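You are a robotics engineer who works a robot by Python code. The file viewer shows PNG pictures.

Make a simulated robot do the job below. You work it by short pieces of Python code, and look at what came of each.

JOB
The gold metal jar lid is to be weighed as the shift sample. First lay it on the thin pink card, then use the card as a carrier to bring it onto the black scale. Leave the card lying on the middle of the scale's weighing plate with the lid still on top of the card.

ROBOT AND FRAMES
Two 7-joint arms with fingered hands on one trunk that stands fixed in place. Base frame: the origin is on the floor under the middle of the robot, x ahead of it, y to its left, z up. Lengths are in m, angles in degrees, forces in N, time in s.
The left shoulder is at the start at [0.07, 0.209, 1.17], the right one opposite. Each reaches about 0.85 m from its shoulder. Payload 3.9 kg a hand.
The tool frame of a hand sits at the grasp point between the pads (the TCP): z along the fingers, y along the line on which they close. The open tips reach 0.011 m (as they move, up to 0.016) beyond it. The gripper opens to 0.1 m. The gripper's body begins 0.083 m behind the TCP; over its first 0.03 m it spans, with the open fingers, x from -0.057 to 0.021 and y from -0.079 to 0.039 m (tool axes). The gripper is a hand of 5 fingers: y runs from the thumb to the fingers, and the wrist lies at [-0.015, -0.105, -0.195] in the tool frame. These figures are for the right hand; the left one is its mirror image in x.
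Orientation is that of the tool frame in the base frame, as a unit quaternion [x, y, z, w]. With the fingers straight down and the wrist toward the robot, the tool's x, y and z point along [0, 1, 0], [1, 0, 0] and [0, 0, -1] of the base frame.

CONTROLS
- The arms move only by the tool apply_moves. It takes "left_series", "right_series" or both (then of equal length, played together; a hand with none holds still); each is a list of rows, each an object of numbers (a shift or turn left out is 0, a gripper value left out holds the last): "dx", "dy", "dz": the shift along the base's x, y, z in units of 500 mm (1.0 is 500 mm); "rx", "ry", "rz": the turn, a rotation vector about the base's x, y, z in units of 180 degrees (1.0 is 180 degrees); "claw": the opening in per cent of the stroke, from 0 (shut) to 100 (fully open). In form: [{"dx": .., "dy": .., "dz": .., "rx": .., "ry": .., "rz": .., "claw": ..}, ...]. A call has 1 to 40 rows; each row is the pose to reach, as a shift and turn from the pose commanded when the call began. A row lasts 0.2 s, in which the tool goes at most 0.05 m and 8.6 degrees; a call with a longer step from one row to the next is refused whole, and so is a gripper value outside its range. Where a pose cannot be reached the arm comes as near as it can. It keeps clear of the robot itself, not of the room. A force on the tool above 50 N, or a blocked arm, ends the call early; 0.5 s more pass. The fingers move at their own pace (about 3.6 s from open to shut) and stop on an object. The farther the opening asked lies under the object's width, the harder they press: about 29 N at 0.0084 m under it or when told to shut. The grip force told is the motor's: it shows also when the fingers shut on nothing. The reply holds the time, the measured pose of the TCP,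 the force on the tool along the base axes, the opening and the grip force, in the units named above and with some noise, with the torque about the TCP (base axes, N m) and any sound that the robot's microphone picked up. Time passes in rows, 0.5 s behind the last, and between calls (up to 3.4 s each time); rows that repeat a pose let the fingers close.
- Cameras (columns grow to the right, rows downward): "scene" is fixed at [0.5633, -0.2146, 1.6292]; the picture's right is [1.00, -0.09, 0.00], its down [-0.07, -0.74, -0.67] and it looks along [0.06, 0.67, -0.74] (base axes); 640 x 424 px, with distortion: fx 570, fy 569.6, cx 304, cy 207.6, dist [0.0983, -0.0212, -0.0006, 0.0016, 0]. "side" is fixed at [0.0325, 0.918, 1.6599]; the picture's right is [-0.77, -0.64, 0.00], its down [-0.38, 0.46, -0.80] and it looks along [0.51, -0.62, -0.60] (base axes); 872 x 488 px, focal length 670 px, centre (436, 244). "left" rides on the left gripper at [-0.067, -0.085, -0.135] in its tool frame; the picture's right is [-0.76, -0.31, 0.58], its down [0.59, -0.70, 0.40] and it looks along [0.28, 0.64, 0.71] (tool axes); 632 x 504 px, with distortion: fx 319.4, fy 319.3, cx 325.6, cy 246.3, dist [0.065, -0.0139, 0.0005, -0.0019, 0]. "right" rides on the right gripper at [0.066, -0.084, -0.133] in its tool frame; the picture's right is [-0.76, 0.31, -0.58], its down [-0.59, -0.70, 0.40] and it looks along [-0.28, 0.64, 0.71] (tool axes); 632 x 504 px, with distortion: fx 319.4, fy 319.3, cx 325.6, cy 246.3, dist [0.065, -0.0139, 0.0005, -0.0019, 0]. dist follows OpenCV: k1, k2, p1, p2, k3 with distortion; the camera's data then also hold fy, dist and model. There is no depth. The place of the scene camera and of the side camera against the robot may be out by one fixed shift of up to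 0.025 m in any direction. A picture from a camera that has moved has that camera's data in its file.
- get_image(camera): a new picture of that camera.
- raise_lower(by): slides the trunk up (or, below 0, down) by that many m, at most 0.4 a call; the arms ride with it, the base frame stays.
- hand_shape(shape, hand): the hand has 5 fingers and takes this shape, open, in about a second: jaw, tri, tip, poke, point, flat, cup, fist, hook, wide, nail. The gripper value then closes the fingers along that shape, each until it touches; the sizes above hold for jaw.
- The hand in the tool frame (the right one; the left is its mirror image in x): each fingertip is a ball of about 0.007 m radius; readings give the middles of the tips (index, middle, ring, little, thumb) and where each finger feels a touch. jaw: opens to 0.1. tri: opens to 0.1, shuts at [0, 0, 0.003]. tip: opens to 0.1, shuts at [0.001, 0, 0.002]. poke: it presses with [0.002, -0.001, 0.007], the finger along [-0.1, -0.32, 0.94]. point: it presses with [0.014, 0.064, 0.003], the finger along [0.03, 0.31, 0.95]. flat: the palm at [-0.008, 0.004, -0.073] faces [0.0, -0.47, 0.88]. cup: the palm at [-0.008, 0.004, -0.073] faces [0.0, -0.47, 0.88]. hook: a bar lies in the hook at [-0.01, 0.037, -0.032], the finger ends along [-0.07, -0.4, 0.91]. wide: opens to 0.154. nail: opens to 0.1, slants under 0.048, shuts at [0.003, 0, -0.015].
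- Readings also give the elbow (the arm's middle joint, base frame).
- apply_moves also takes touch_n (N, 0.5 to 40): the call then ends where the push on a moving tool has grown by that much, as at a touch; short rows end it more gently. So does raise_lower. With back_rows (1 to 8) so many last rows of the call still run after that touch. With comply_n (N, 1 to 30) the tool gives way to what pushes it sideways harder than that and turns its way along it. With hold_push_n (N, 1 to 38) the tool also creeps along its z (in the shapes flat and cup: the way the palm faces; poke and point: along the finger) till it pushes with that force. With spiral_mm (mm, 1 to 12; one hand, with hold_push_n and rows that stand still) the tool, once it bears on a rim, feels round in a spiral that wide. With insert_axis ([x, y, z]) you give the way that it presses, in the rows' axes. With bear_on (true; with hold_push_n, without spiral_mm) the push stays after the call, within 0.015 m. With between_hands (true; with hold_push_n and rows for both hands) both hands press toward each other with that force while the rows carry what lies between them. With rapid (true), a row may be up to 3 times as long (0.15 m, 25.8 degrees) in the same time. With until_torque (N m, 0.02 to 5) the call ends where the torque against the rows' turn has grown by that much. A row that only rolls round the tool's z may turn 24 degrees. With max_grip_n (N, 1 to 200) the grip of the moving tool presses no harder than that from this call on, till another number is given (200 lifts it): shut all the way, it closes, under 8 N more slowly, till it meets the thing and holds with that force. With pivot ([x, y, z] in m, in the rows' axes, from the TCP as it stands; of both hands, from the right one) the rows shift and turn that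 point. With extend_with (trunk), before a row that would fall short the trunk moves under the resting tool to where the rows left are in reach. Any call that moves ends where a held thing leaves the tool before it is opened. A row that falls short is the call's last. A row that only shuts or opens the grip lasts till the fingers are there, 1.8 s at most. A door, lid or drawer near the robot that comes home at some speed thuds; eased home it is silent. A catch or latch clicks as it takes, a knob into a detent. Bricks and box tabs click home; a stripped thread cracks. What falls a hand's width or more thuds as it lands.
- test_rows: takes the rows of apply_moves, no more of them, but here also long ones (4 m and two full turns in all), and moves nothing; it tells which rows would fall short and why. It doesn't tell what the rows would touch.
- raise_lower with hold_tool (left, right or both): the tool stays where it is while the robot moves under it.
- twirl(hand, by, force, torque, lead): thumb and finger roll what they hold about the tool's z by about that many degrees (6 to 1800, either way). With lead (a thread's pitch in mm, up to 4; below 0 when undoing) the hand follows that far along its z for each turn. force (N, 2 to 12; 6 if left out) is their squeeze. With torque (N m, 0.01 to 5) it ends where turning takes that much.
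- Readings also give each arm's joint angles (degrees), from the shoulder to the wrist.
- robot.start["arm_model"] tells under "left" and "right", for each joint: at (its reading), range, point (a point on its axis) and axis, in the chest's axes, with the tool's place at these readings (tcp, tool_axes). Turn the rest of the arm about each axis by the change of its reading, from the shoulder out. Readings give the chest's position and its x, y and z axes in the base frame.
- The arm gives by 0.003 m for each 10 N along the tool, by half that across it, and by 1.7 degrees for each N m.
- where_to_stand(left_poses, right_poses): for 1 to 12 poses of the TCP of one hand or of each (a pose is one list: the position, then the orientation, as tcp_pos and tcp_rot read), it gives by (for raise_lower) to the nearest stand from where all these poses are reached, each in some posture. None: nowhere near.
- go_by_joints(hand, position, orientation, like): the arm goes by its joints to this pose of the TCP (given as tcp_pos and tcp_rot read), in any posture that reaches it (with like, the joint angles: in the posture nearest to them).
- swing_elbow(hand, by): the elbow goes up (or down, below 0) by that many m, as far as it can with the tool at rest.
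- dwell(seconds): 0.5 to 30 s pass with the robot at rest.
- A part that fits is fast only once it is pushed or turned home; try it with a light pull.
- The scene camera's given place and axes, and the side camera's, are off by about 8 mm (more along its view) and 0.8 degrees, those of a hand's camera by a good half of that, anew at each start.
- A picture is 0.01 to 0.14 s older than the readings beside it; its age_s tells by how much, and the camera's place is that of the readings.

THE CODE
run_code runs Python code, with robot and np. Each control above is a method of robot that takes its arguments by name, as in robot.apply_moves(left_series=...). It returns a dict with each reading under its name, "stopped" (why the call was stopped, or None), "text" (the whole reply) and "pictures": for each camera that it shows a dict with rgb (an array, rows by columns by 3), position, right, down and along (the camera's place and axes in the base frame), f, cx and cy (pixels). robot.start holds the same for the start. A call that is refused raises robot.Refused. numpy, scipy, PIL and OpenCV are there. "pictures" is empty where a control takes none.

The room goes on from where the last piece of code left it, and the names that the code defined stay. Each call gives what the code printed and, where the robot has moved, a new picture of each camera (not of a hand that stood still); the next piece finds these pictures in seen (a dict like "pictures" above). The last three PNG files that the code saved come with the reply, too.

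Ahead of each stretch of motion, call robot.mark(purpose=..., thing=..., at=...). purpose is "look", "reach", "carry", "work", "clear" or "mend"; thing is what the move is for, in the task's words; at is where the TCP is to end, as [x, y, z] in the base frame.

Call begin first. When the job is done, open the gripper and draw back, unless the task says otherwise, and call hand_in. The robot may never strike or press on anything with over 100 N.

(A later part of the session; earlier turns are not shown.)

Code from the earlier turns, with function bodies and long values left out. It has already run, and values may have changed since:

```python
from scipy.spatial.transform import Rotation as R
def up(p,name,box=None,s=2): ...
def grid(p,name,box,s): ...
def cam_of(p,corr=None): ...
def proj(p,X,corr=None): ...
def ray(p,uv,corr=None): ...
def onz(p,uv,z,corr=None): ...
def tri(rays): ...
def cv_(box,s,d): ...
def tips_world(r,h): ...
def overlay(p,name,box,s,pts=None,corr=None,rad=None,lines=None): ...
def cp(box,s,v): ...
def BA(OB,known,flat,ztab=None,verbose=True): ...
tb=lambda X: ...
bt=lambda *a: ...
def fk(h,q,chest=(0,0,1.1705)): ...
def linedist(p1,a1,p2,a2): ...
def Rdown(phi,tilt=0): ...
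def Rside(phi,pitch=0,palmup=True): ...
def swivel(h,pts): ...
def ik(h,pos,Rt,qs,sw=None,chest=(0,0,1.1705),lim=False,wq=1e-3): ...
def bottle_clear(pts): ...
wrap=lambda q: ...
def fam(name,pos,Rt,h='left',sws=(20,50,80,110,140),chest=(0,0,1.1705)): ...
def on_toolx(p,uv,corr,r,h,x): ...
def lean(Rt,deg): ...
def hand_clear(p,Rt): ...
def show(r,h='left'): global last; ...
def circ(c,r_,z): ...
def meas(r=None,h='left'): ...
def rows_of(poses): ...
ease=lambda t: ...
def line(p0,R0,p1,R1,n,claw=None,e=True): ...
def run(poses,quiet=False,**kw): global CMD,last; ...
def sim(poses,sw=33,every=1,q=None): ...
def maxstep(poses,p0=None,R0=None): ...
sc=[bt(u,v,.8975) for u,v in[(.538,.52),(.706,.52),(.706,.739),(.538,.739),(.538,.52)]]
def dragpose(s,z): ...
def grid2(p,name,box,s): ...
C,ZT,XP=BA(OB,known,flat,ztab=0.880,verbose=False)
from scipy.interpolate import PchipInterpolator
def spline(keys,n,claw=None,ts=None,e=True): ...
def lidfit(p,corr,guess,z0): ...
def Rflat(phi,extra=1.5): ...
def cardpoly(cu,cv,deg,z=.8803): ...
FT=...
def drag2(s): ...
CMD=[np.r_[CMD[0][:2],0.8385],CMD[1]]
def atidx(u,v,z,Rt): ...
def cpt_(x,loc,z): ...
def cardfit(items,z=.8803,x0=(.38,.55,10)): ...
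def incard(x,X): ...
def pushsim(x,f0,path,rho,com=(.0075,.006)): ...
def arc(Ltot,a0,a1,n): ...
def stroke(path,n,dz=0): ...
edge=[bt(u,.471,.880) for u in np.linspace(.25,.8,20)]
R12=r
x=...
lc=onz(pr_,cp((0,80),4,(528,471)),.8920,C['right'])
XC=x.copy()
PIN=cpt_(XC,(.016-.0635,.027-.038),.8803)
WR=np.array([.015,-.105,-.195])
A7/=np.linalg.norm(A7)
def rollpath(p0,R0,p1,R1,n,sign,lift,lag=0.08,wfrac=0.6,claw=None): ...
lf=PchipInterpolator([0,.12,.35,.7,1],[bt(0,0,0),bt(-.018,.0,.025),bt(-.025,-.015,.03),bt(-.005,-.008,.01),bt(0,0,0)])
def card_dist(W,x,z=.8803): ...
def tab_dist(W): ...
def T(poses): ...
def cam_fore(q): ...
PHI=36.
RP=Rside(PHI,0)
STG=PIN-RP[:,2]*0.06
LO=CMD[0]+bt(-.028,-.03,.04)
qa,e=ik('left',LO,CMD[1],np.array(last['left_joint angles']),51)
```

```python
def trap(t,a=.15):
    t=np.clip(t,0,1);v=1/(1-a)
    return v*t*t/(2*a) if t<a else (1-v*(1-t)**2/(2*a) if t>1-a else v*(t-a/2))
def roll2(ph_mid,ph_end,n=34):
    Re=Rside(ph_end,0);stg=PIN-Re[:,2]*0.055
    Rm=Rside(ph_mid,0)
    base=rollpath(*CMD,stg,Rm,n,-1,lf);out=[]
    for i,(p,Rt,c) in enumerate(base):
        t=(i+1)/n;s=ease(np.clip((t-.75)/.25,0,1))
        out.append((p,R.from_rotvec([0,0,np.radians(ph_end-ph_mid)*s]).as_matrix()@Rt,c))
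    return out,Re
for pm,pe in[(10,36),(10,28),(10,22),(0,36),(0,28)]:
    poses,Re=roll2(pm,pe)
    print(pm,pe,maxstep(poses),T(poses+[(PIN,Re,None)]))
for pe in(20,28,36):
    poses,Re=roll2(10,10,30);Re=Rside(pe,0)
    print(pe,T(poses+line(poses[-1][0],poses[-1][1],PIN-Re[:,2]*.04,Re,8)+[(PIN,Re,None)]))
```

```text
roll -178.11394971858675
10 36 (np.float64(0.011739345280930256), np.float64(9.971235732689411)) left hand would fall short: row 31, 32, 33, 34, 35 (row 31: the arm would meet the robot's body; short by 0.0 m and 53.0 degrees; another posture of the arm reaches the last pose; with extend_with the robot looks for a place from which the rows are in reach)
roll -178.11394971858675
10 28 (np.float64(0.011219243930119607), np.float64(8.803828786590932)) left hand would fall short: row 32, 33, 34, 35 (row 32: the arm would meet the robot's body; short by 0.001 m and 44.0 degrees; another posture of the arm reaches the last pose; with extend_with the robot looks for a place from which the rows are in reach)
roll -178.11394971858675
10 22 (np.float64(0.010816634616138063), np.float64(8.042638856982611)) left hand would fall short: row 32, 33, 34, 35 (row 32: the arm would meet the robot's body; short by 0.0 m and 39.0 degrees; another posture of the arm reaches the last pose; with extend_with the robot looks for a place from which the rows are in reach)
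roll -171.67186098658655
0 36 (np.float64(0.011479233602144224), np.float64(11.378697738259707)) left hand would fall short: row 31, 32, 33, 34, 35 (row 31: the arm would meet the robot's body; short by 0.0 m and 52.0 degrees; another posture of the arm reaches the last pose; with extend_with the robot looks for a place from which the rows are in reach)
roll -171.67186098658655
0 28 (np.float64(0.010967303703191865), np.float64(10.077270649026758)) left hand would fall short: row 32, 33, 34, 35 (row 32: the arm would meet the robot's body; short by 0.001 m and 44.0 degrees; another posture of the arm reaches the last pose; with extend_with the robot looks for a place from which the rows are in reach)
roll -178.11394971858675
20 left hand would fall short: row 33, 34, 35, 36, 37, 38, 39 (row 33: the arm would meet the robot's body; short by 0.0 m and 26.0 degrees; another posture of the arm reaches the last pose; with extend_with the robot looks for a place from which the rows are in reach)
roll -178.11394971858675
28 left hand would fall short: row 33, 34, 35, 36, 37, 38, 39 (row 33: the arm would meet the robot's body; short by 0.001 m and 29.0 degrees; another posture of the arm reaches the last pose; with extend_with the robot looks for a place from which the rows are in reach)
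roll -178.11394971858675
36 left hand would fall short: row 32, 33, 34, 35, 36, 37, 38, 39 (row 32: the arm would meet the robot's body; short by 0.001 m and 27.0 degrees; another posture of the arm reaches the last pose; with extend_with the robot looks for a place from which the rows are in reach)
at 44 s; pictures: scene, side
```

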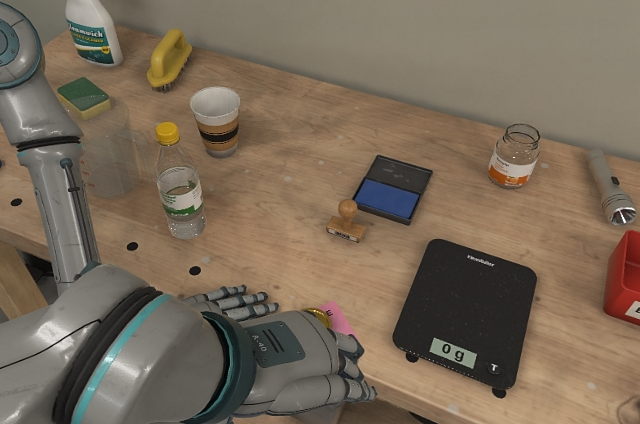

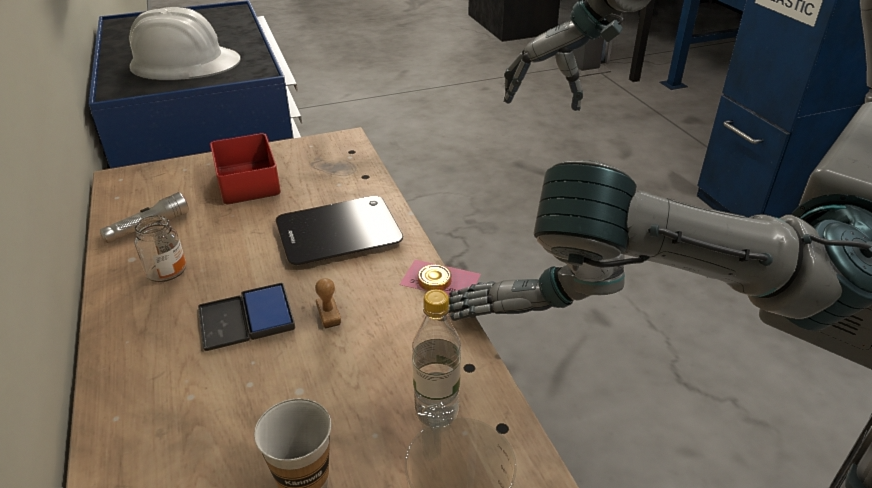

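```python
PHI=34.;RP=Rside(PHI,0);STG=PIN-RP[:,2]*0.07
qb,e=ik('left',STG,RP,np.array([125,8,20,115,34,65,135.]),24);print(qb.round(0))
HPF=np.r_[FT,[[.06,.02,-.08],[.06,.05,-.05],[-.067,-.085,-.135]]]
for off,rl in[((-.01,-.07,.06),0),((0,-.08,.05),-30),((.02,-.085,.05),-50),((.03,-.09,.045),-60)]:
    RLO=R.from_rotvec([0,0,np.radians(4)]).as_matrix()@CMD[1]@R.from_rotvec(A7*np.radians(rl)).as_matrix()
    LO=CMD[0]+bt(*off)
    qa,e=ik('left',LO,RLO,np.array(last['left_joint angles']),55)
    print(off,rl,qa.round(0))
    o=[]
    for t in np.linspace(0,1,9):
        q=qa+(qb-qa)*t;p,Rt,pts,_=fk('left',q)
        o.append((int(1000*min(card_dist(p+Rt@f,XC) for f in HPF)),int(1000*min(tab_dist(p+Rt@f) for f in HPF)),int(1000*cam_fore(q))))
    print('  ',o)
    poses=spline([tuple(CMD),(CMD[0]+bt(-.014,-.003,.02),CMD[1]),(LO,RLO)],14,ts=[0,.2,1])
    print('  ',maxstep(poses),[(int(1000*min(card_dist(p+Rt@f,XC) for f in HPF)),int(1000*min(tab_dist(p+Rt@f) for f in HPF))) for p,Rt,_ in poses],T(poses))
```

```text
[120.  -6.  28. 114.  41.  79. 137.]
(-0.01, -0.07, 0.06) 0 [124.  35.  38. 139.  16. 101. -80.]
   [(69, 70, 103), (60, 55, 103), (54, 35, 103), (51, 21, 103), (54, 26, 96), (65, 38, 86), (81, 57, 84), (99, 81, 92), (115, 105, 101)]
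   (np.float64(0.009333808933128974), np.float64(0.4567225960168271)) [(9, 8), (16, 14), (23, 21), (29, 26), (34, 32), (40, 38), (45, 44), (50, 49), (55, 54), (60, 58), (63, 61), (65, 64), (67, 67), (69, 70)] every row is in reach
(0, -0.08, 0.05) -30 [121.  33.  37. 139.  13. 102. -47.]
   [(68, 48, 103), (63, 34, 103), (61, 23, 103), (63, 28, 97), (70, 34, 87), (81, 47, 82), (90, 65, 84), (104, 84, 93), (115, 105, 101)]
   (np.float64(0.010689131572028814), np.float64(3.7410657537169643)) [(10, 8), (16, 15), (23, 21), (30, 26), (37, 31), (44, 35), (50, 40), (55, 43), (58, 45), (61, 46), (64, 46), (66, 46), (68, 47), (68, 48)] every row is in reach
(0.02, -0.085, 0.05) -50 [118.  30.  39. 136.  14. 103. -27.]
   [(66, 40, 103), (63, 30, 103), (64, 33, 98), (70, 37, 90), (79, 46, 83), (87, 59, 81), (96, 73, 86), (108, 89, 94), (115, 105, 101)]
   (np.float64(0.012513193510179606), np.float64(6.0183896005540065)) [(10, 8), (16, 15), (23, 21), (30, 26), (40, 31), (48, 35), (54, 38), (58, 38), (61, 37), (62, 35), (63, 32), (63, 32), (65, 35), (66, 40)] every row is in reach
(0.03, -0.09, 0.045) -60 [116.  28.  40. 134.  14. 103. -16.]
   [(64, 37, 103), (63, 37, 101), (68, 41, 94), (76, 47, 86), (85, 55, 80), (91, 66, 81), (100, 79, 86), (110, 92, 95), (115, 105, 101)]
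   (np.float64(0.013734355500150492), np.float64(7.15848630367401)) [(10, 9), (17, 15), (23, 21), (31, 26), (40, 30), (48, 32), (54, 33), (57, 31), (58, 27), (58, 24), (58, 20), (59, 25), (61, 30), (64, 37)] every row is in reach
at 44 s; pictures: scene, side
```

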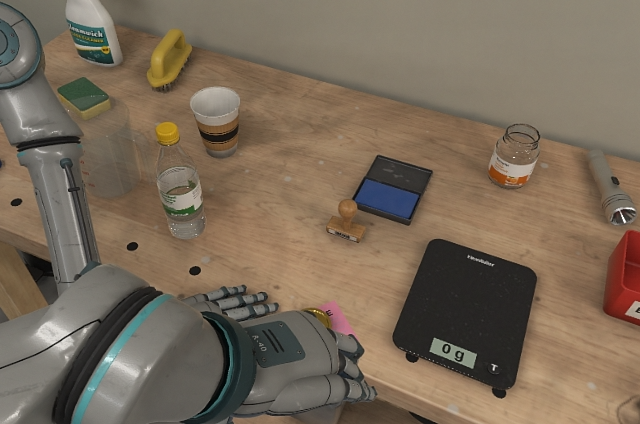

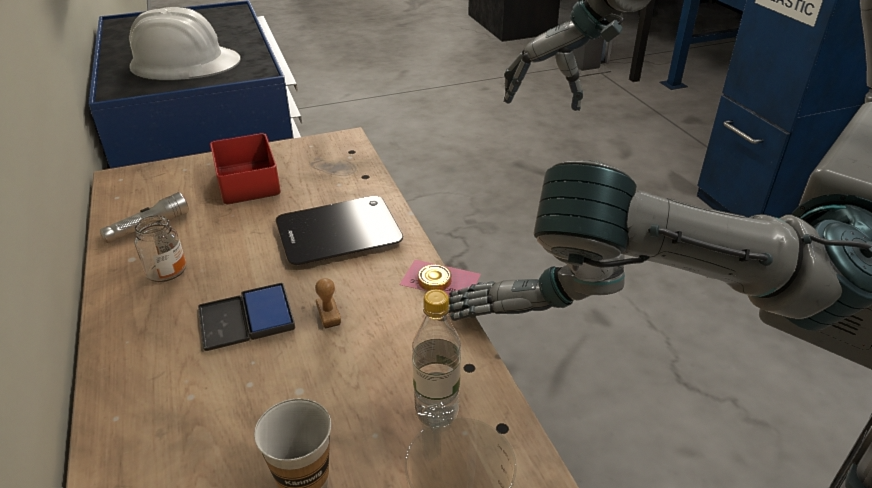

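```python
STG=PIN-RP[:,2]*0.065
Rm_=Rside(10,0)
poses=rollpath(*CMD,STG-RP[:,2]*0.01,Rm_,29,-1,lf)
print(maxstep(poses),[(int(1000*min(card_dist(p+Rt@f,XC) for f in HPF)),int(1000*min(tab_dist(p+Rt@f) for f in HPF))) for p,Rt,_ in poses])
sim(poses,55,7);sim(poses,95,7)
t=T(poses);print(t)
ok=t.startswith('every') and maxstep(poses)[1]<8.5 and min(min(tab_dist(p+Rt@f) for f in HPF) for p,Rt,_ in poses[2:])>0.016
if ok:
    robot.mark(purpose='reach',thing='thin pink card (pinch its overhanging end)',at=[float(v) for v in PIN])
    r=run(poses)
```

```text
roll -178.11394971858675
(np.float64(0.014276823290781419), np.float64(7.947784490553414)) [(15, 13), (24, 22), (30, 27), (32, 29), (34, 30), (36, 30), (37, 28), (38, 23), (35, 18), (33, 15), (33, 21), (34, 25), (38, 32), (39, 40), (42, 47), (46, 52), (51, 55), (58, 58), (64, 60), (66, 63), (70, 67), (75, 70), (81, 73), (88, 76), (95, 81), (102, 85), (106, 88), (109, 89), (110, 89)]
0 [0.297 0.433 0.851] [120.  45.  28. 132.   5.  86. -81.] err 0.0 bot 0.113 0.135
7 [0.314 0.383 0.873] [121.  41.  29. 138.   2.  90. -48.] err 0.0 bot 0.133 0.159
14 [0.371 0.332 0.886] [113.  30.  36. 134.  -2.  93.  14.] err 0.0 bot 0.144 0.245
21 [0.384 0.356 0.889] [109.  28.  37. 129.  -4.  92.  70.] err 0.0 bot 0.139 0.243
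28 [0.37 0.38 0.88] [108.  28.  36. 128.  -4.  90. 109.] err 0.0 bot 0.132 0.219
0 [0.297 0.433 0.851] [  58.   67.   93.  132.  -18.  103. -120.] err 0.0 bot 0.104 0.135
7 [0.314 0.383 0.873] [ 65.  65.  85. 138. -21. 107. -88.] err 0.0 bot 0.11 0.159
14 [0.371 0.332 0.886] [ 70.  53.  76. 134. -26. 107. -25.] err 0.0 bot 0.096 0.245
21 [0.384 0.356 0.889] [ 69.  50.  76. 129. -26. 103.  32.] err 0.0 bot 0.089 0.243
28 [0.37 0.38 0.88] [ 67.  50.  76. 128. -26. 101.  72.] err 0.0 bot 0.089 0.219
every row is in reach
at 44 s; pictures: scene, side
```

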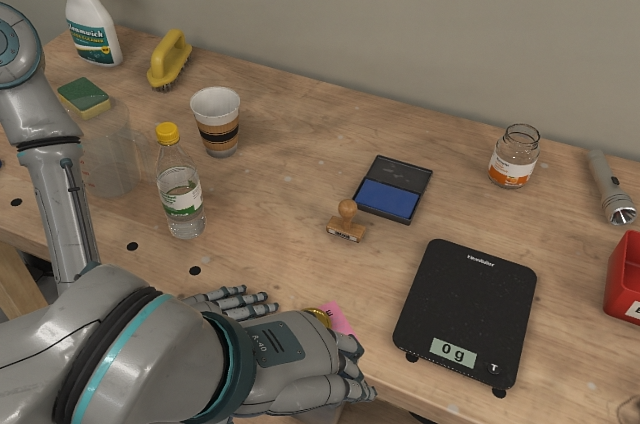

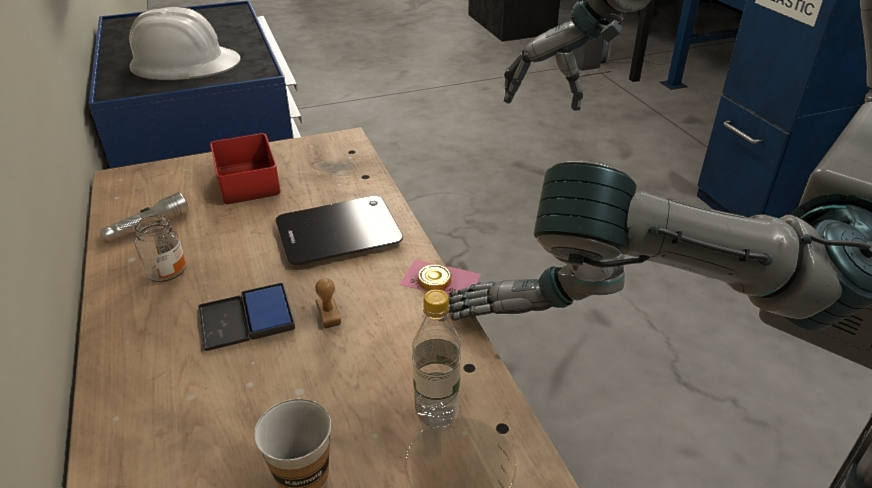

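```python
lf=PchipInterpolator([0,.12,.35,.7,1],[bt(0,0,0),bt(-.018,-.002,.026),bt(-.022,-.028,.042),bt(-.005,-.008,.012),bt(0,0,0)])
poses=rollpath(*CMD,STG-RP[:,2]*0.01,Rm_,29,-1,lf)
print(maxstep(poses),[(int(1000*min(card_dist(p+Rt@f,XC) for f in HPF)),int(1000*min(tab_dist(p+Rt@f) for f in HPF))) for p,Rt,_ in poses])
t=T(poses);print(t)
ok=t.startswith('every') and maxstep(poses)[1]<8.5 and min(min(tab_dist(p+Rt@f) for f in HPF) for p,Rt,_ in poses[2:])>0.02
if ok:
    robot.mark(purpose='reach',thing='thin pink card (pinch its overhanging end)',at=[float(v) for v in PIN])
    r=run(poses)
```

```text
roll -178.11394971858675
(np.float64(0.01692881719055016), np.float64(7.947784490553414)) [(15, 13), (23, 21), (29, 27), (34, 31), (38, 35), (42, 37), (45, 37), (43, 34), (43, 32), (43, 33), (43, 36), (43, 40), (45, 43), (47, 49), (47, 54), (48, 57), (52, 59), (57, 60), (64, 61), (66, 63), (69, 67), (74, 69), (80, 71), (87, 75), (94, 79), (101, 84), (106, 87), (109, 89), (110, 89)]
every row is in reach
stopped None t 50.5
 tcp [0.5119, 0.1434, 0.8809] uvz [0.371  0.3808 0.8809] rot [-0.54, 0.455, -0.456, 0.543]
  left_wrist_force [-0.8, 0.4, -0.2]
  left_torque [0.01, 0.02, 0.04]
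  left_grip_width 0.0001
  left_gripper_force 0.0
  left_shape flat
  left_fingertips [[-0.0122, 0.0933, -0.027], [0.0099, 0.102, -0.0222], [0.0328, 0.0939, -0.0268], [0.0546, 0.0713, -0.0373], [-0.039, 0.0566, -0.0463]]
  left_joint angles [68.0, 50.1, 75.6, 127.5, -25.8, 100.8, 72.7]
  left_elbow [0.2592, 0.4101, 1.0862]
  left joints allow a turn about the tool's z of [120.0, -70.0]
  trunk travel left (down, up) [-0.812, 0.028]
  chest position [-0.0, 0.0012, 1.1704]
 swivel 94 bottle 0.089
at 51 s; pictures: scene, left, side
```

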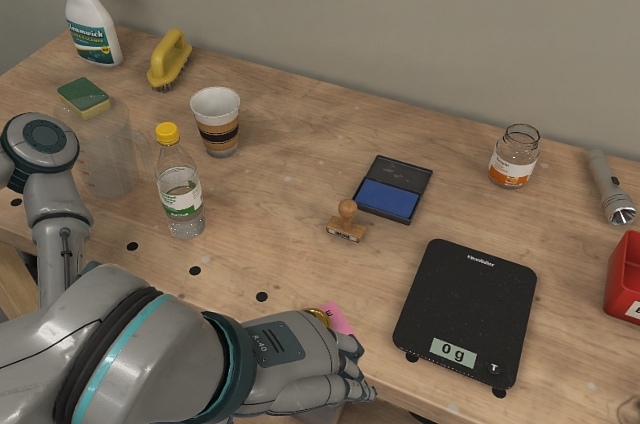

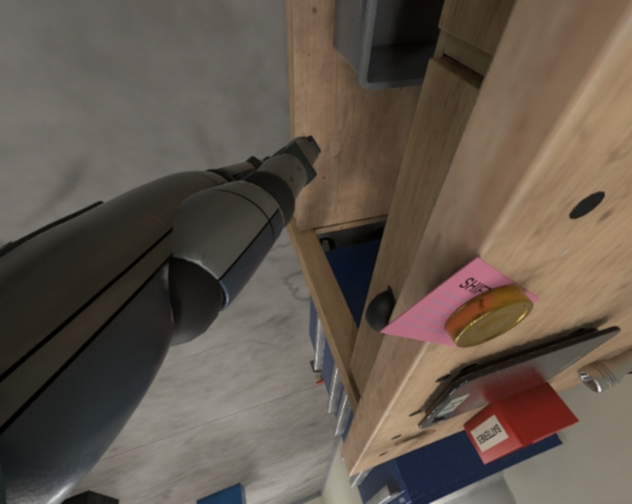

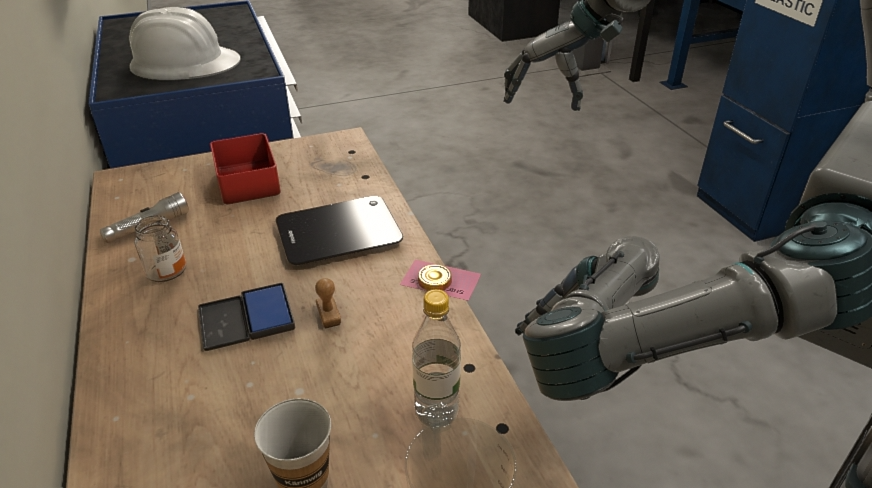

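```python
P13=dict(seen);R13=r
def mn(q,poses,sub=3,every=None,w=None):
    q=np.array(q,float);out=[];ch=last['chest position'];w=np.ones(7) if w is None else np.array(w,float)
    for i,(p,Rt,_) in enumerate(poses):
        for k in range(sub*2):
            pp,Rm,pts,axs=fk('left',q,ch)
            J=np.r_[np.cross(axs,pp-pts).T,axs.T];e=np.r_[p-pp,R.from_matrix(Rt@Rm.T).as_rotvec()]
            if k<sub: e=e/(sub-k)
            q=q+np.degrees(w*(np.linalg.pinv(J*w)@e))
        pts=fk('left',q,ch)[2]
        if every and (i%every==0 or i==len(poses)-1): print('  ',i,tb(p).round(3),q.round(0),'sw',round(swivel('left',pts)),'bot',round(bottle_clear(pts),3),'cam',round(cam_fore(q),3))
    return q
print('check',mn(R12['left_joint angles'],poses,every=100).round(0),r['left_joint angles'])
PHI=38.;RP=Rside(PHI,0);STG=PIN-RP[:,2]*0.065
qa=np.array(r['left_joint angles'])
SC0=bt(.519,.624,.935)
for sw in(22,30,40):
    qb,e=ik('left',STG,RP,np.array([125,8,20,115,34,65,135.]),sw);print(sw,qb.round(0))
    o=[]
    for t in np.linspace(0,1,9):
        q=qa+(qb-qa)*t;p,Rt,pts,_=fk('left',q)
        o.append((int(1000*min(card_dist(p+Rt@f,XC) for f in HPF)),int(1000*min(tab_dist(p+Rt@f) for f in HPF)),int(1000*cam_fore(q))))
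    print(o)
    ps=line(STG,RP,PIN,RP,3)+line(PIN,RP,SC0,Rside(-12,0),12,e=False)+line(SC0,Rside(-12,0),SC0-[0,0,.02],Rside(-12,28),6,e=False)
    mn(qb,ps,every=4)
```

```text
0 [0.297 0.433 0.85 ] [122.  42.  26. 132.   7.  85. -78.] sw 52 bot 0.119 cam 0.104
   28 [0.37 0.38 0.88] [ 67.  50.  77. 127. -26. 101.  72.] sw 95 bot 0.089 cam 0.069
check [ 67.  50.  77. 127. -26. 101.  72.] [68.0, 50.1, 75.6, 127.5, -25.8, 100.8, 72.7]
22 [120.  -9.  28. 110.  47.  78. 136.]
[(110, 89, 68), (141, 134, 72), (168, 168, 76), (189, 190, 81), (199, 196, 86), (197, 189, 91), (182, 171, 95), (155, 143, 98), (111, 104, 101)]
   0 [0.385 0.403 0.88 ] [120.  -8.  27. 109.  47.  76. 135.] sw 21 bot 0.282 cam 0.102
   4 [0.422 0.477 0.889] [121.   1.  19. 105.  38.  63. 133.] sw 19 bot 0.232 cam 0.103
   8 [0.461 0.536 0.908] [123.  12.  14. 102.  20.  45. 134.] sw 19 bot 0.173 cam 0.104
   12 [0.5   0.595 0.926] [120.  26.  16.  89.   3.  22. 135.] sw 28 bot 0.095 cam 0.104
   16 [0.519 0.624 0.928] [118.  24.  14.  74.   5.  -7. 143.] sw 23 bot 0.093 cam 0.104
   20 [0.519 0.624 0.915] [114.  11.   3.  57.  14. -39. 165.] sw 7 bot 0.142 cam 0.104
30 [117.  -3.  31. 110.  41.  85. 131.]
[(110, 89, 68), (136, 127, 71), (159, 156, 74), (176, 174, 79), (185, 181, 83), (183, 176, 87), (171, 161, 92), (148, 139, 95), (111, 104, 99)]
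   0 [0.385 0.403 0.88 ] [117.  -2.  30. 109.  40.  83. 130.] sw 30 bot 0.255 cam 0.099
   4 [0.422 0.477 0.889] [118.   7.  24. 105.  33.  69. 126.] sw 27 bot 0.206 cam 0.101
   8 [0.461 0.536 0.908] [121.  18.  19. 102.  19.  49. 125.] sw 28 bot 0.15 cam 0.104
   12 [0.5   0.595 0.926] [118.  30.  20.  89.   8.  22. 124.] sw 33 bot 0.086 cam 0.104
   16 [0.519 0.624 0.928] [118.  23.  12.  74.  15.  -7. 135.] sw 22 bot 0.095 cam 0.104
   20 [0.519 0.624 0.915] [114.   8.  -2.  57.  23. -40. 160.] sw 1 bot 0.148 cam 0.104
40 [112.   4.  36. 110.  32.  93. 124.]
[(110, 89, 68), (131, 119, 70), (149, 141, 72), (162, 156, 75), (169, 162, 79), (167, 159, 83), (158, 149, 87), (141, 132, 90), (111, 104, 94)]
   0 [0.385 0.403 0.88 ] [112.   6.  36. 109.  31.  92. 123.] sw 40 bot 0.218 cam 0.094
   4 [0.422 0.477 0.889] [114.  15.  31. 105.  26.  77. 118.] sw 38 bot 0.174 cam 0.097
   8 [0.461 0.536 0.908] [117.  27.  27. 102.  17.  54. 114.] sw 39 bot 0.12 cam 0.103
   12 [0.5   0.595 0.926] [116.  35.  27.  89.  15.  24. 110.] sw 41 bot 0.073 cam 0.104
   16 [0.519 0.624 0.928] [118.  21.  10.  74.  30.  -7. 122.] sw 19 bot 0.098 cam 0.104
   20 [0.519 0.624 0.915] [113.   4.  -9.  57.  35. -41. 155.] sw -7 bot 0.155 cam 0.104
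at 51 s; pictures: none, as the robot has not moved
```

```python
qb,e=ik('left',STG,RP,np.array([125,8,20,115,34,65,135.]),44);print(qb.round(0),cam_fore(qb))
ps=line(STG,RP,PIN,RP,3)+line(PIN,RP,SC0,Rside(-12,0),12,e=False)+line(SC0,Rside(-12,0),SC0-[0,0,.02],Rside(-12,28),6,e=False)+line(SC0-[0,0,.02],Rside(-12,28),bt(.565,.645,.935),Rside(-12,28),6,e=False)
mn(qb,ps,every=4)
r=robot.go_by_joints(hand='left',position=STG.tolist(),orientation=R.from_matrix(RP).as_quat().tolist(),like=qb.tolist())
CMD=[STG.copy(),RP.copy()];print(r['stopped'],r['left_tcp_pos'],STG)
r=robot.hand_shape(shape='jaw',hand='left');show(r)
```

```text
[110.   7.  39. 110.  28.  97. 121.] 0.09204273303441265
   0 [0.385 0.403 0.88 ] [110.   9.  38. 109.  28.  95. 120.] sw 44 bot 0.202 cam 0.092
   4 [0.422 0.477 0.889] [112.  19.  34. 105.  23.  79. 115.] sw 42 bot 0.16 cam 0.095
   8 [0.461 0.536 0.908] [115.  30.  31. 102.  16.  56. 109.] sw 44 bot 0.108 cam 0.102
   12 [0.5   0.595 0.926] [114.  37.  30.  89.  17.  25. 104.] sw 44 bot 0.067 cam 0.104
   16 [0.519 0.624 0.928] [119.  20.   9.  74.  36.  -8. 117.] sw 18 bot 0.1 cam 0.104
   20 [0.519 0.624 0.915] [113.   2. -12.  57.  40. -42. 153.] sw -10 bot 0.157 cam 0.104
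   24 [0.55  0.638 0.928] [105.   3. -13.  38.  41. -52. 163.] sw -12 bot 0.158 cam 0.104
   26 [0.565 0.645 0.935] [ 96.   4. -14.  20.  41. -62. 171.] sw -13 bot 0.141 cam 0.104
None [0.5228, 0.1465, 0.8807] [0.52194574 0.14536978 0.8803    ]
stopped None t 53.3
 tcp [0.5226, 0.1462, 0.8805] uvz [0.3788 0.3886 0.8805] rot [0.636, -0.309, 0.309, -0.636]
  left_wrist_force [-0.6, 0.6, -0.1]
  left_torque [0.01, 0.01, 0.01]
  left_grip_width 0.042
  left_gripper_force 0.1
  left_shape jaw
  left_fingertips [[-0.0065, 0.0573, -0.0013], [0.0111, 0.0595, 0.0037], [0.0278, 0.0629, -0.0022], [0.0447, 0.057, -0.0231], [-0.0077, -0.051, 0.0059]]
  left_joint angles [109.3, 8.1, 39.4, 110.1, 26.9, 97.8, 119.8]
  left_elbow [0.3503, 0.232, 1.243]
  trunk travel left (down, up) [-0.812, 0.028]
  chest position [0.0009, -0.0006, 1.1698]
 swivel 45 bottle 0.204
at 53 s; pictures: scene, left, side
```

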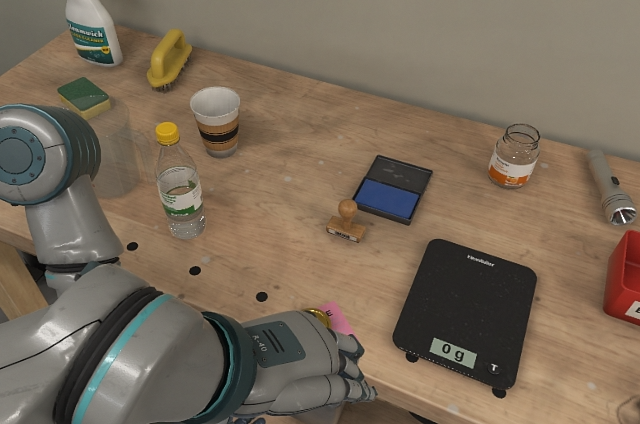

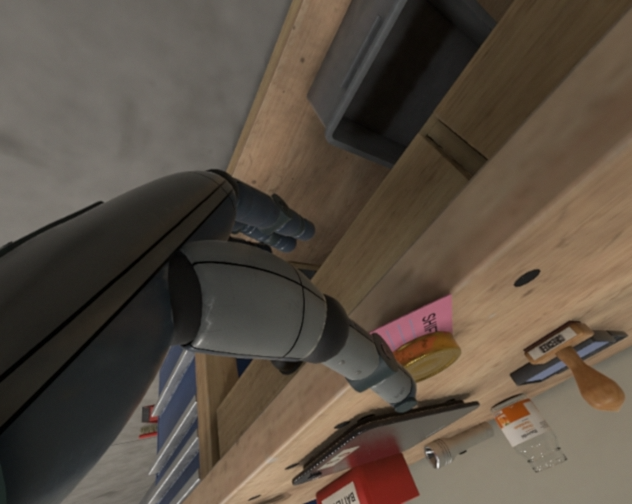

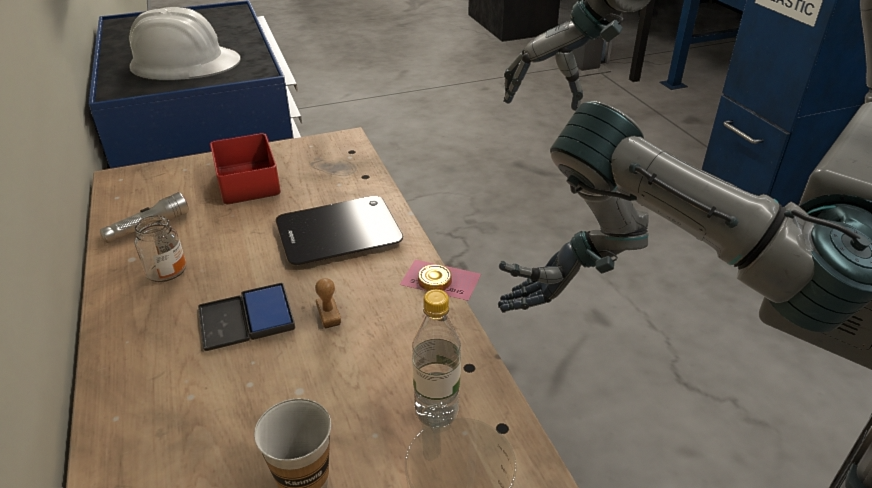

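```python
P14=dict(seen);R14=r
pr_=robot.get_image(camera='right')['pictures']['right']
L=[cardpoly(*XC),edge,circ(lc,.0298,.8805),circ(lc,.0298,.892)]
overlay(P14['side'],'c.png',(380,220,580,340),6,[PIN]+list(tips_world(r,'left')),C['side'],lines=L)
overlay(pr_,'b.png',(0,140,240,380),4,[PIN]+list(tips_world(r,'left')),C['right'],lines=L)
overlay(P13['left'],'a.png',(350,220,632,460),4,[PIN],C['left'],lines=L+[sc])
```

```text
at 53 s; pictures: c.png, b.png, a.png
```

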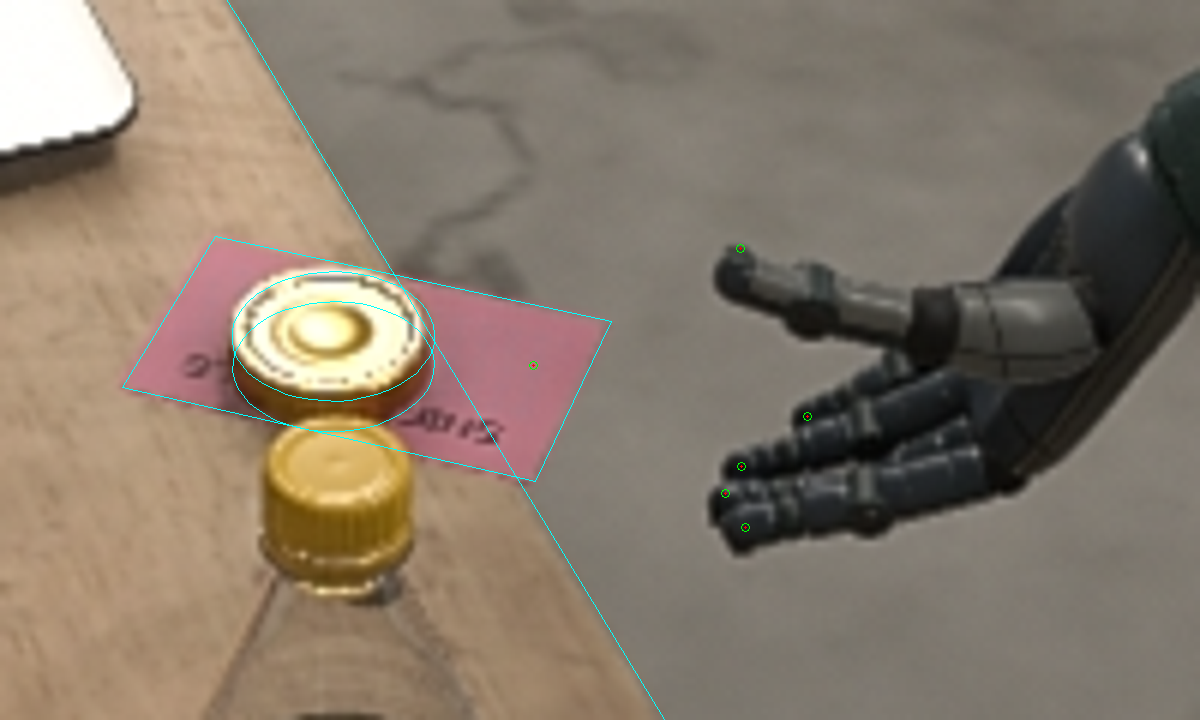

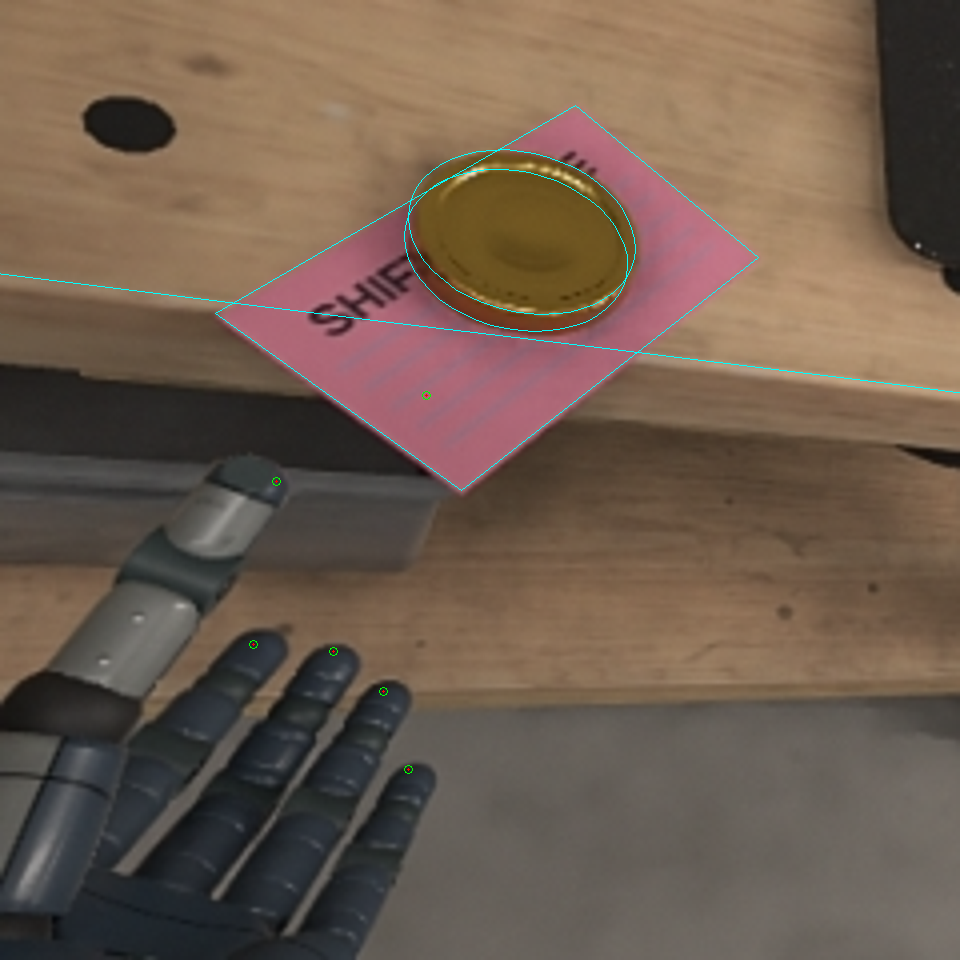

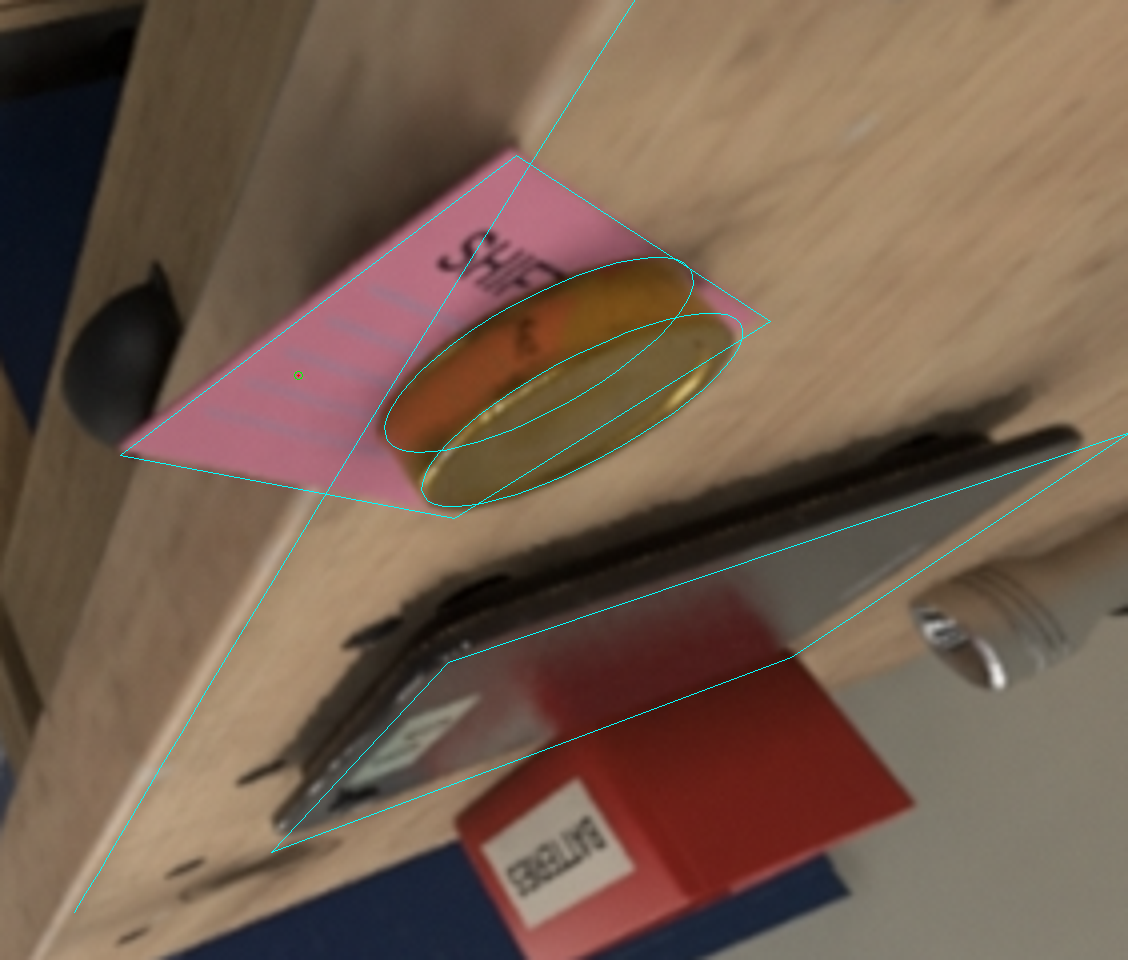

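```python
PIN[2]=0.8810
r=run(line(*CMD,PIN,RP,13,20))
print(tb(tips_world(r,'left')).round(4),[incard(XC,w) for w in tips_world(r,'left')])
pr_=robot.get_image(camera='right')['pictures']['right']
overlay(pr_,'b.png',(0,140,240,380),4,[PIN]+list(tips_world(r,'left')),C['right'],lines=L)
pl_=robot.get_image(camera='left')['pictures']['left']
overlay(pl_,'a.png',(200,200,500,460),4,[PIN]+list(tips_world(r,'left')),C['left'],lines=L)
```

```text
stopped None t 57.8
 tcp [0.5746, 0.1844, 0.881] uvz [0.4046 0.4477 0.881 ] rot [0.637, -0.31, 0.309, -0.635]
  left_wrist_force [0.8, -0.6, 0.2]
  left_torque [0.02, 0.0, -0.01]
  left_grip_width 0.018
  left_gripper_force 0.0
  left_shape jaw
  left_fingertips [[-0.006, 0.017, 0.0044], [0.0108, 0.017, 0.0041], [0.0275, 0.018, 0.0], [0.0416, 0.0193, -0.0112], [-0.0001, -0.0181, 0.0032]]
  left_joint angles [108.8, 14.3, 37.2, 104.3, 26.0, 90.0, 115.6]
  left_elbow [0.3451, 0.261, 1.24]
  left joints allow a turn about the tool's z of [130.0, -70.0]
  trunk travel left (down, up) [-0.812, 0.028]
  chest position [0.0009, -0.0006, 1.1698]
 swivel 45 bottle 0.176
[[0.4007 0.454  0.864 ]
 [0.4162 0.4474 0.864 ]
 [0.4301 0.4374 0.863 ]
 [0.4391 0.4218 0.8617]
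 [0.4058 0.4508 0.8991]] [array([19.3, 32.6]), array([24.2, 16.5]), array([25.4, -0.6]), array([ 19.1, -17.5]), array([20.1, 26.7])]
at 58 s; pictures: scene, left, side, b.png, a.png
```

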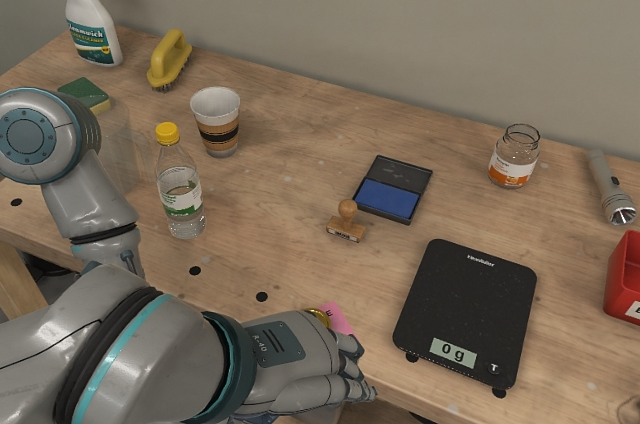

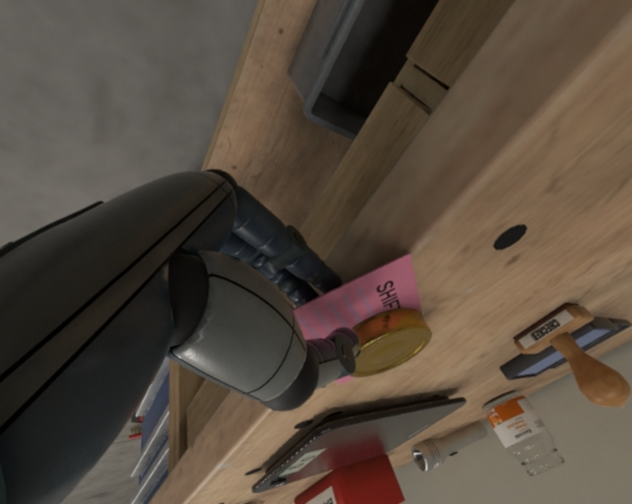

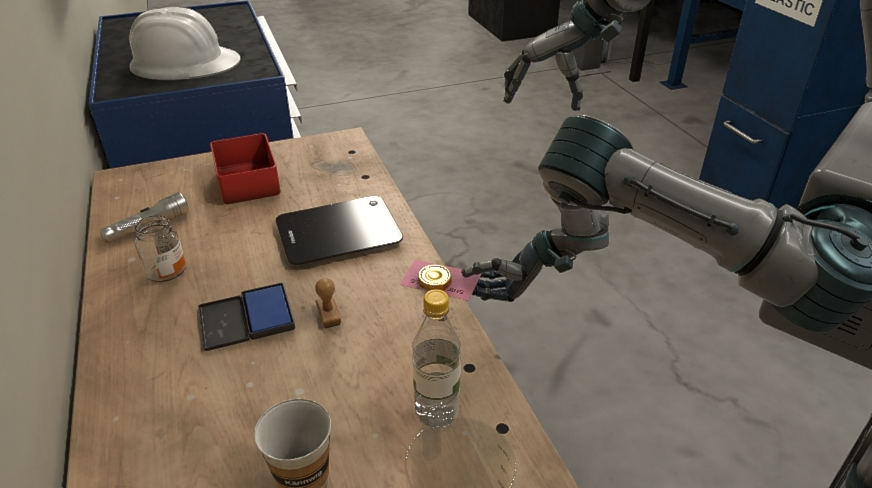

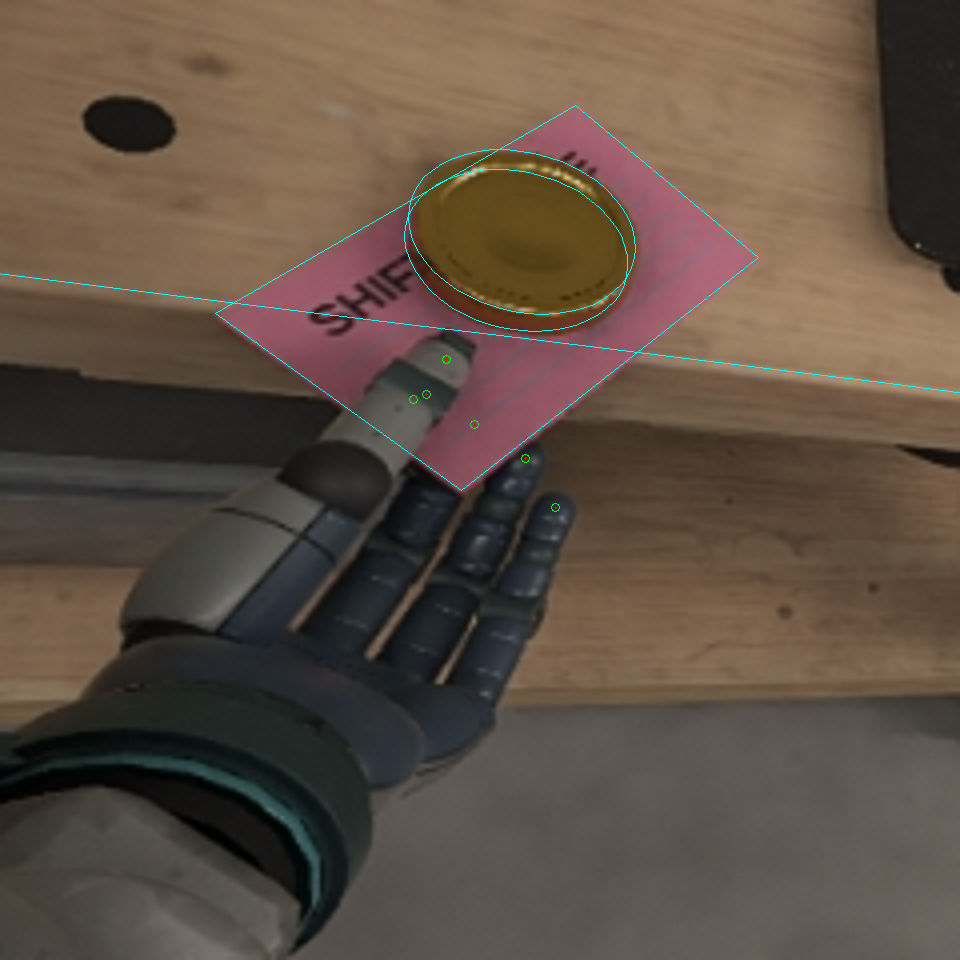

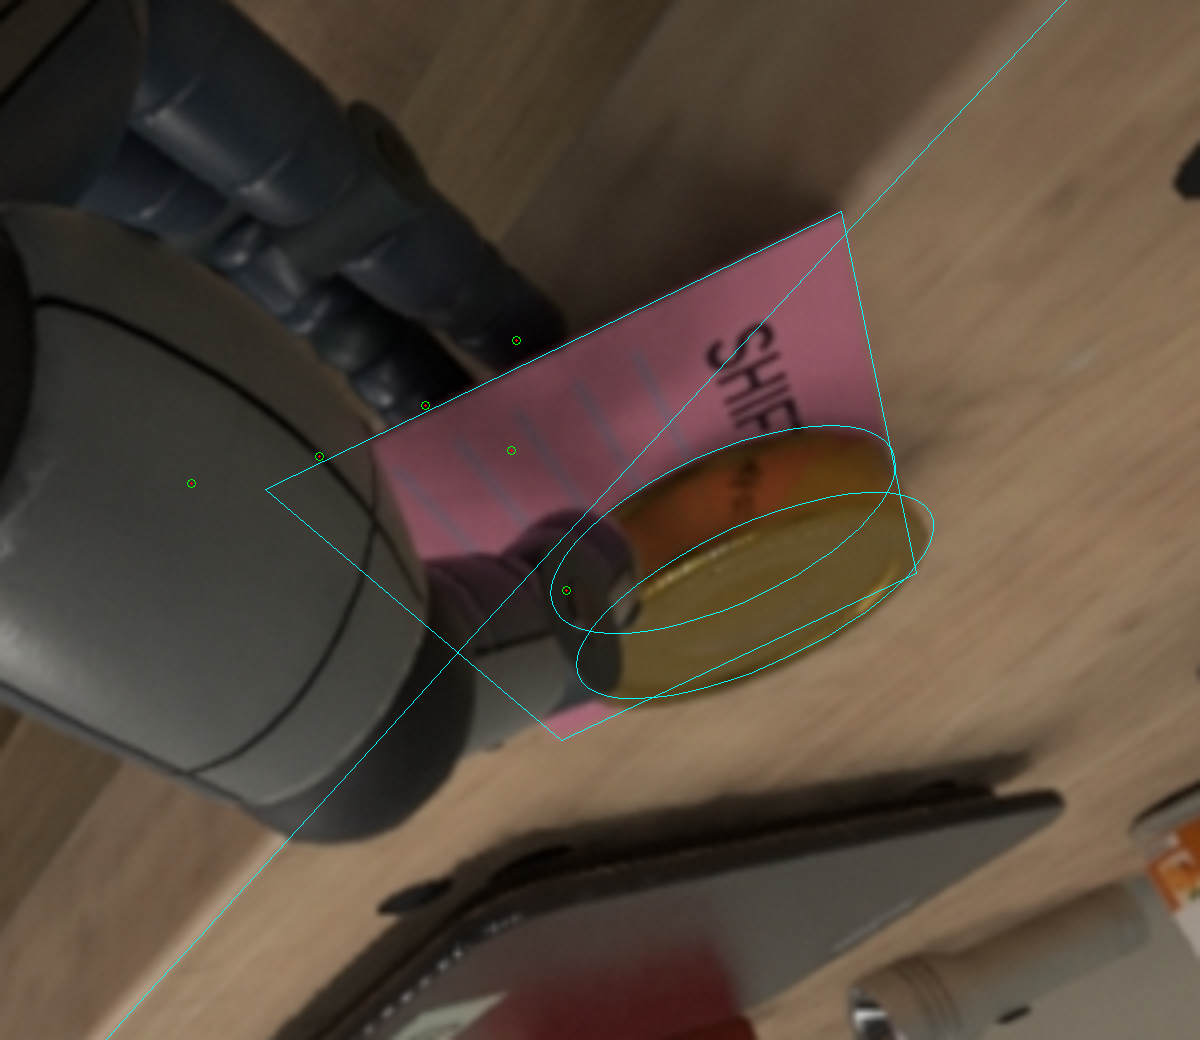

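```python
r=run([(CMD[0],RP,0)]*4,max_grip_n=16)
print(tb(tips_world(r,'left')).round(4),[incard(XC,w) for w in tips_world(r,'left')])
pr_=robot.get_image(camera='right')['pictures']['right']
overlay(pr_,'b.png',(0,140,240,380),4,list(tips_world(r,'left')),C['right'],lines=L)
pl_=robot.get_image(camera='left')['pictures']['left']
overlay(pl_,'a.png',(200,200,500,460),4,list(tips_world(r,'left')),C['left'],lines=L)
```

```text
stopped None t 59.8
 tcp [0.5728, 0.185, 0.8801] uvz [0.4028 0.4473 0.8801] rot [-0.636, 0.31, -0.309, 0.636]
  left_wrist_force [0.5, 0.6, 2.0]
  left_mean force [0.15, -0.02, 0.47]
  left_torque [0.04, 0.06, -0.04]
  left_grip_width 0.0
  left_gripper_force 15.8
  left_shape jaw
  left_fingertips [[-0.005, 0.0027, 0.0021], [0.0098, 0.0041, 0.0035], [0.0283, 0.0018, 0.0009], [0.0431, 0.002, -0.0134], [0.0, -0.007, 0.0025]]
  left_touch [[-0.0054, -0.0007, 0.0011], [0.0099, -0.0024, 0.0043], [0.0279, -0.0028, 0.001], None, [0.0001, -0.0019, 0.0019]]
  left_joint angles [108.8, 14.2, 37.2, 104.3, 26.0, 90.1, 115.5]
  left_elbow [0.3462, 0.2631, 1.2398]
  left joints allow a turn about the tool's z of [130.0, -70.0]
  trunk travel left (down, up) [-0.812, 0.028]
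  chest position [0.0008, -0.0007, 1.1698]
 swivel 45 bottle 0.177
[[0.3989 0.4511 0.8774]
 [0.4132 0.4469 0.876 ]
 [0.4294 0.4376 0.8783]
 [0.4378 0.4189 0.8781]
 [0.4037 0.4496 0.8871]] [array([16. , 32.2]), array([21.9, 18.5]), array([25.1,  0.1]), array([ 16. , -18.4]), array([17.9, 27.5])]
at 60 s; pictures: scene, left, side, b.png, a.png
```

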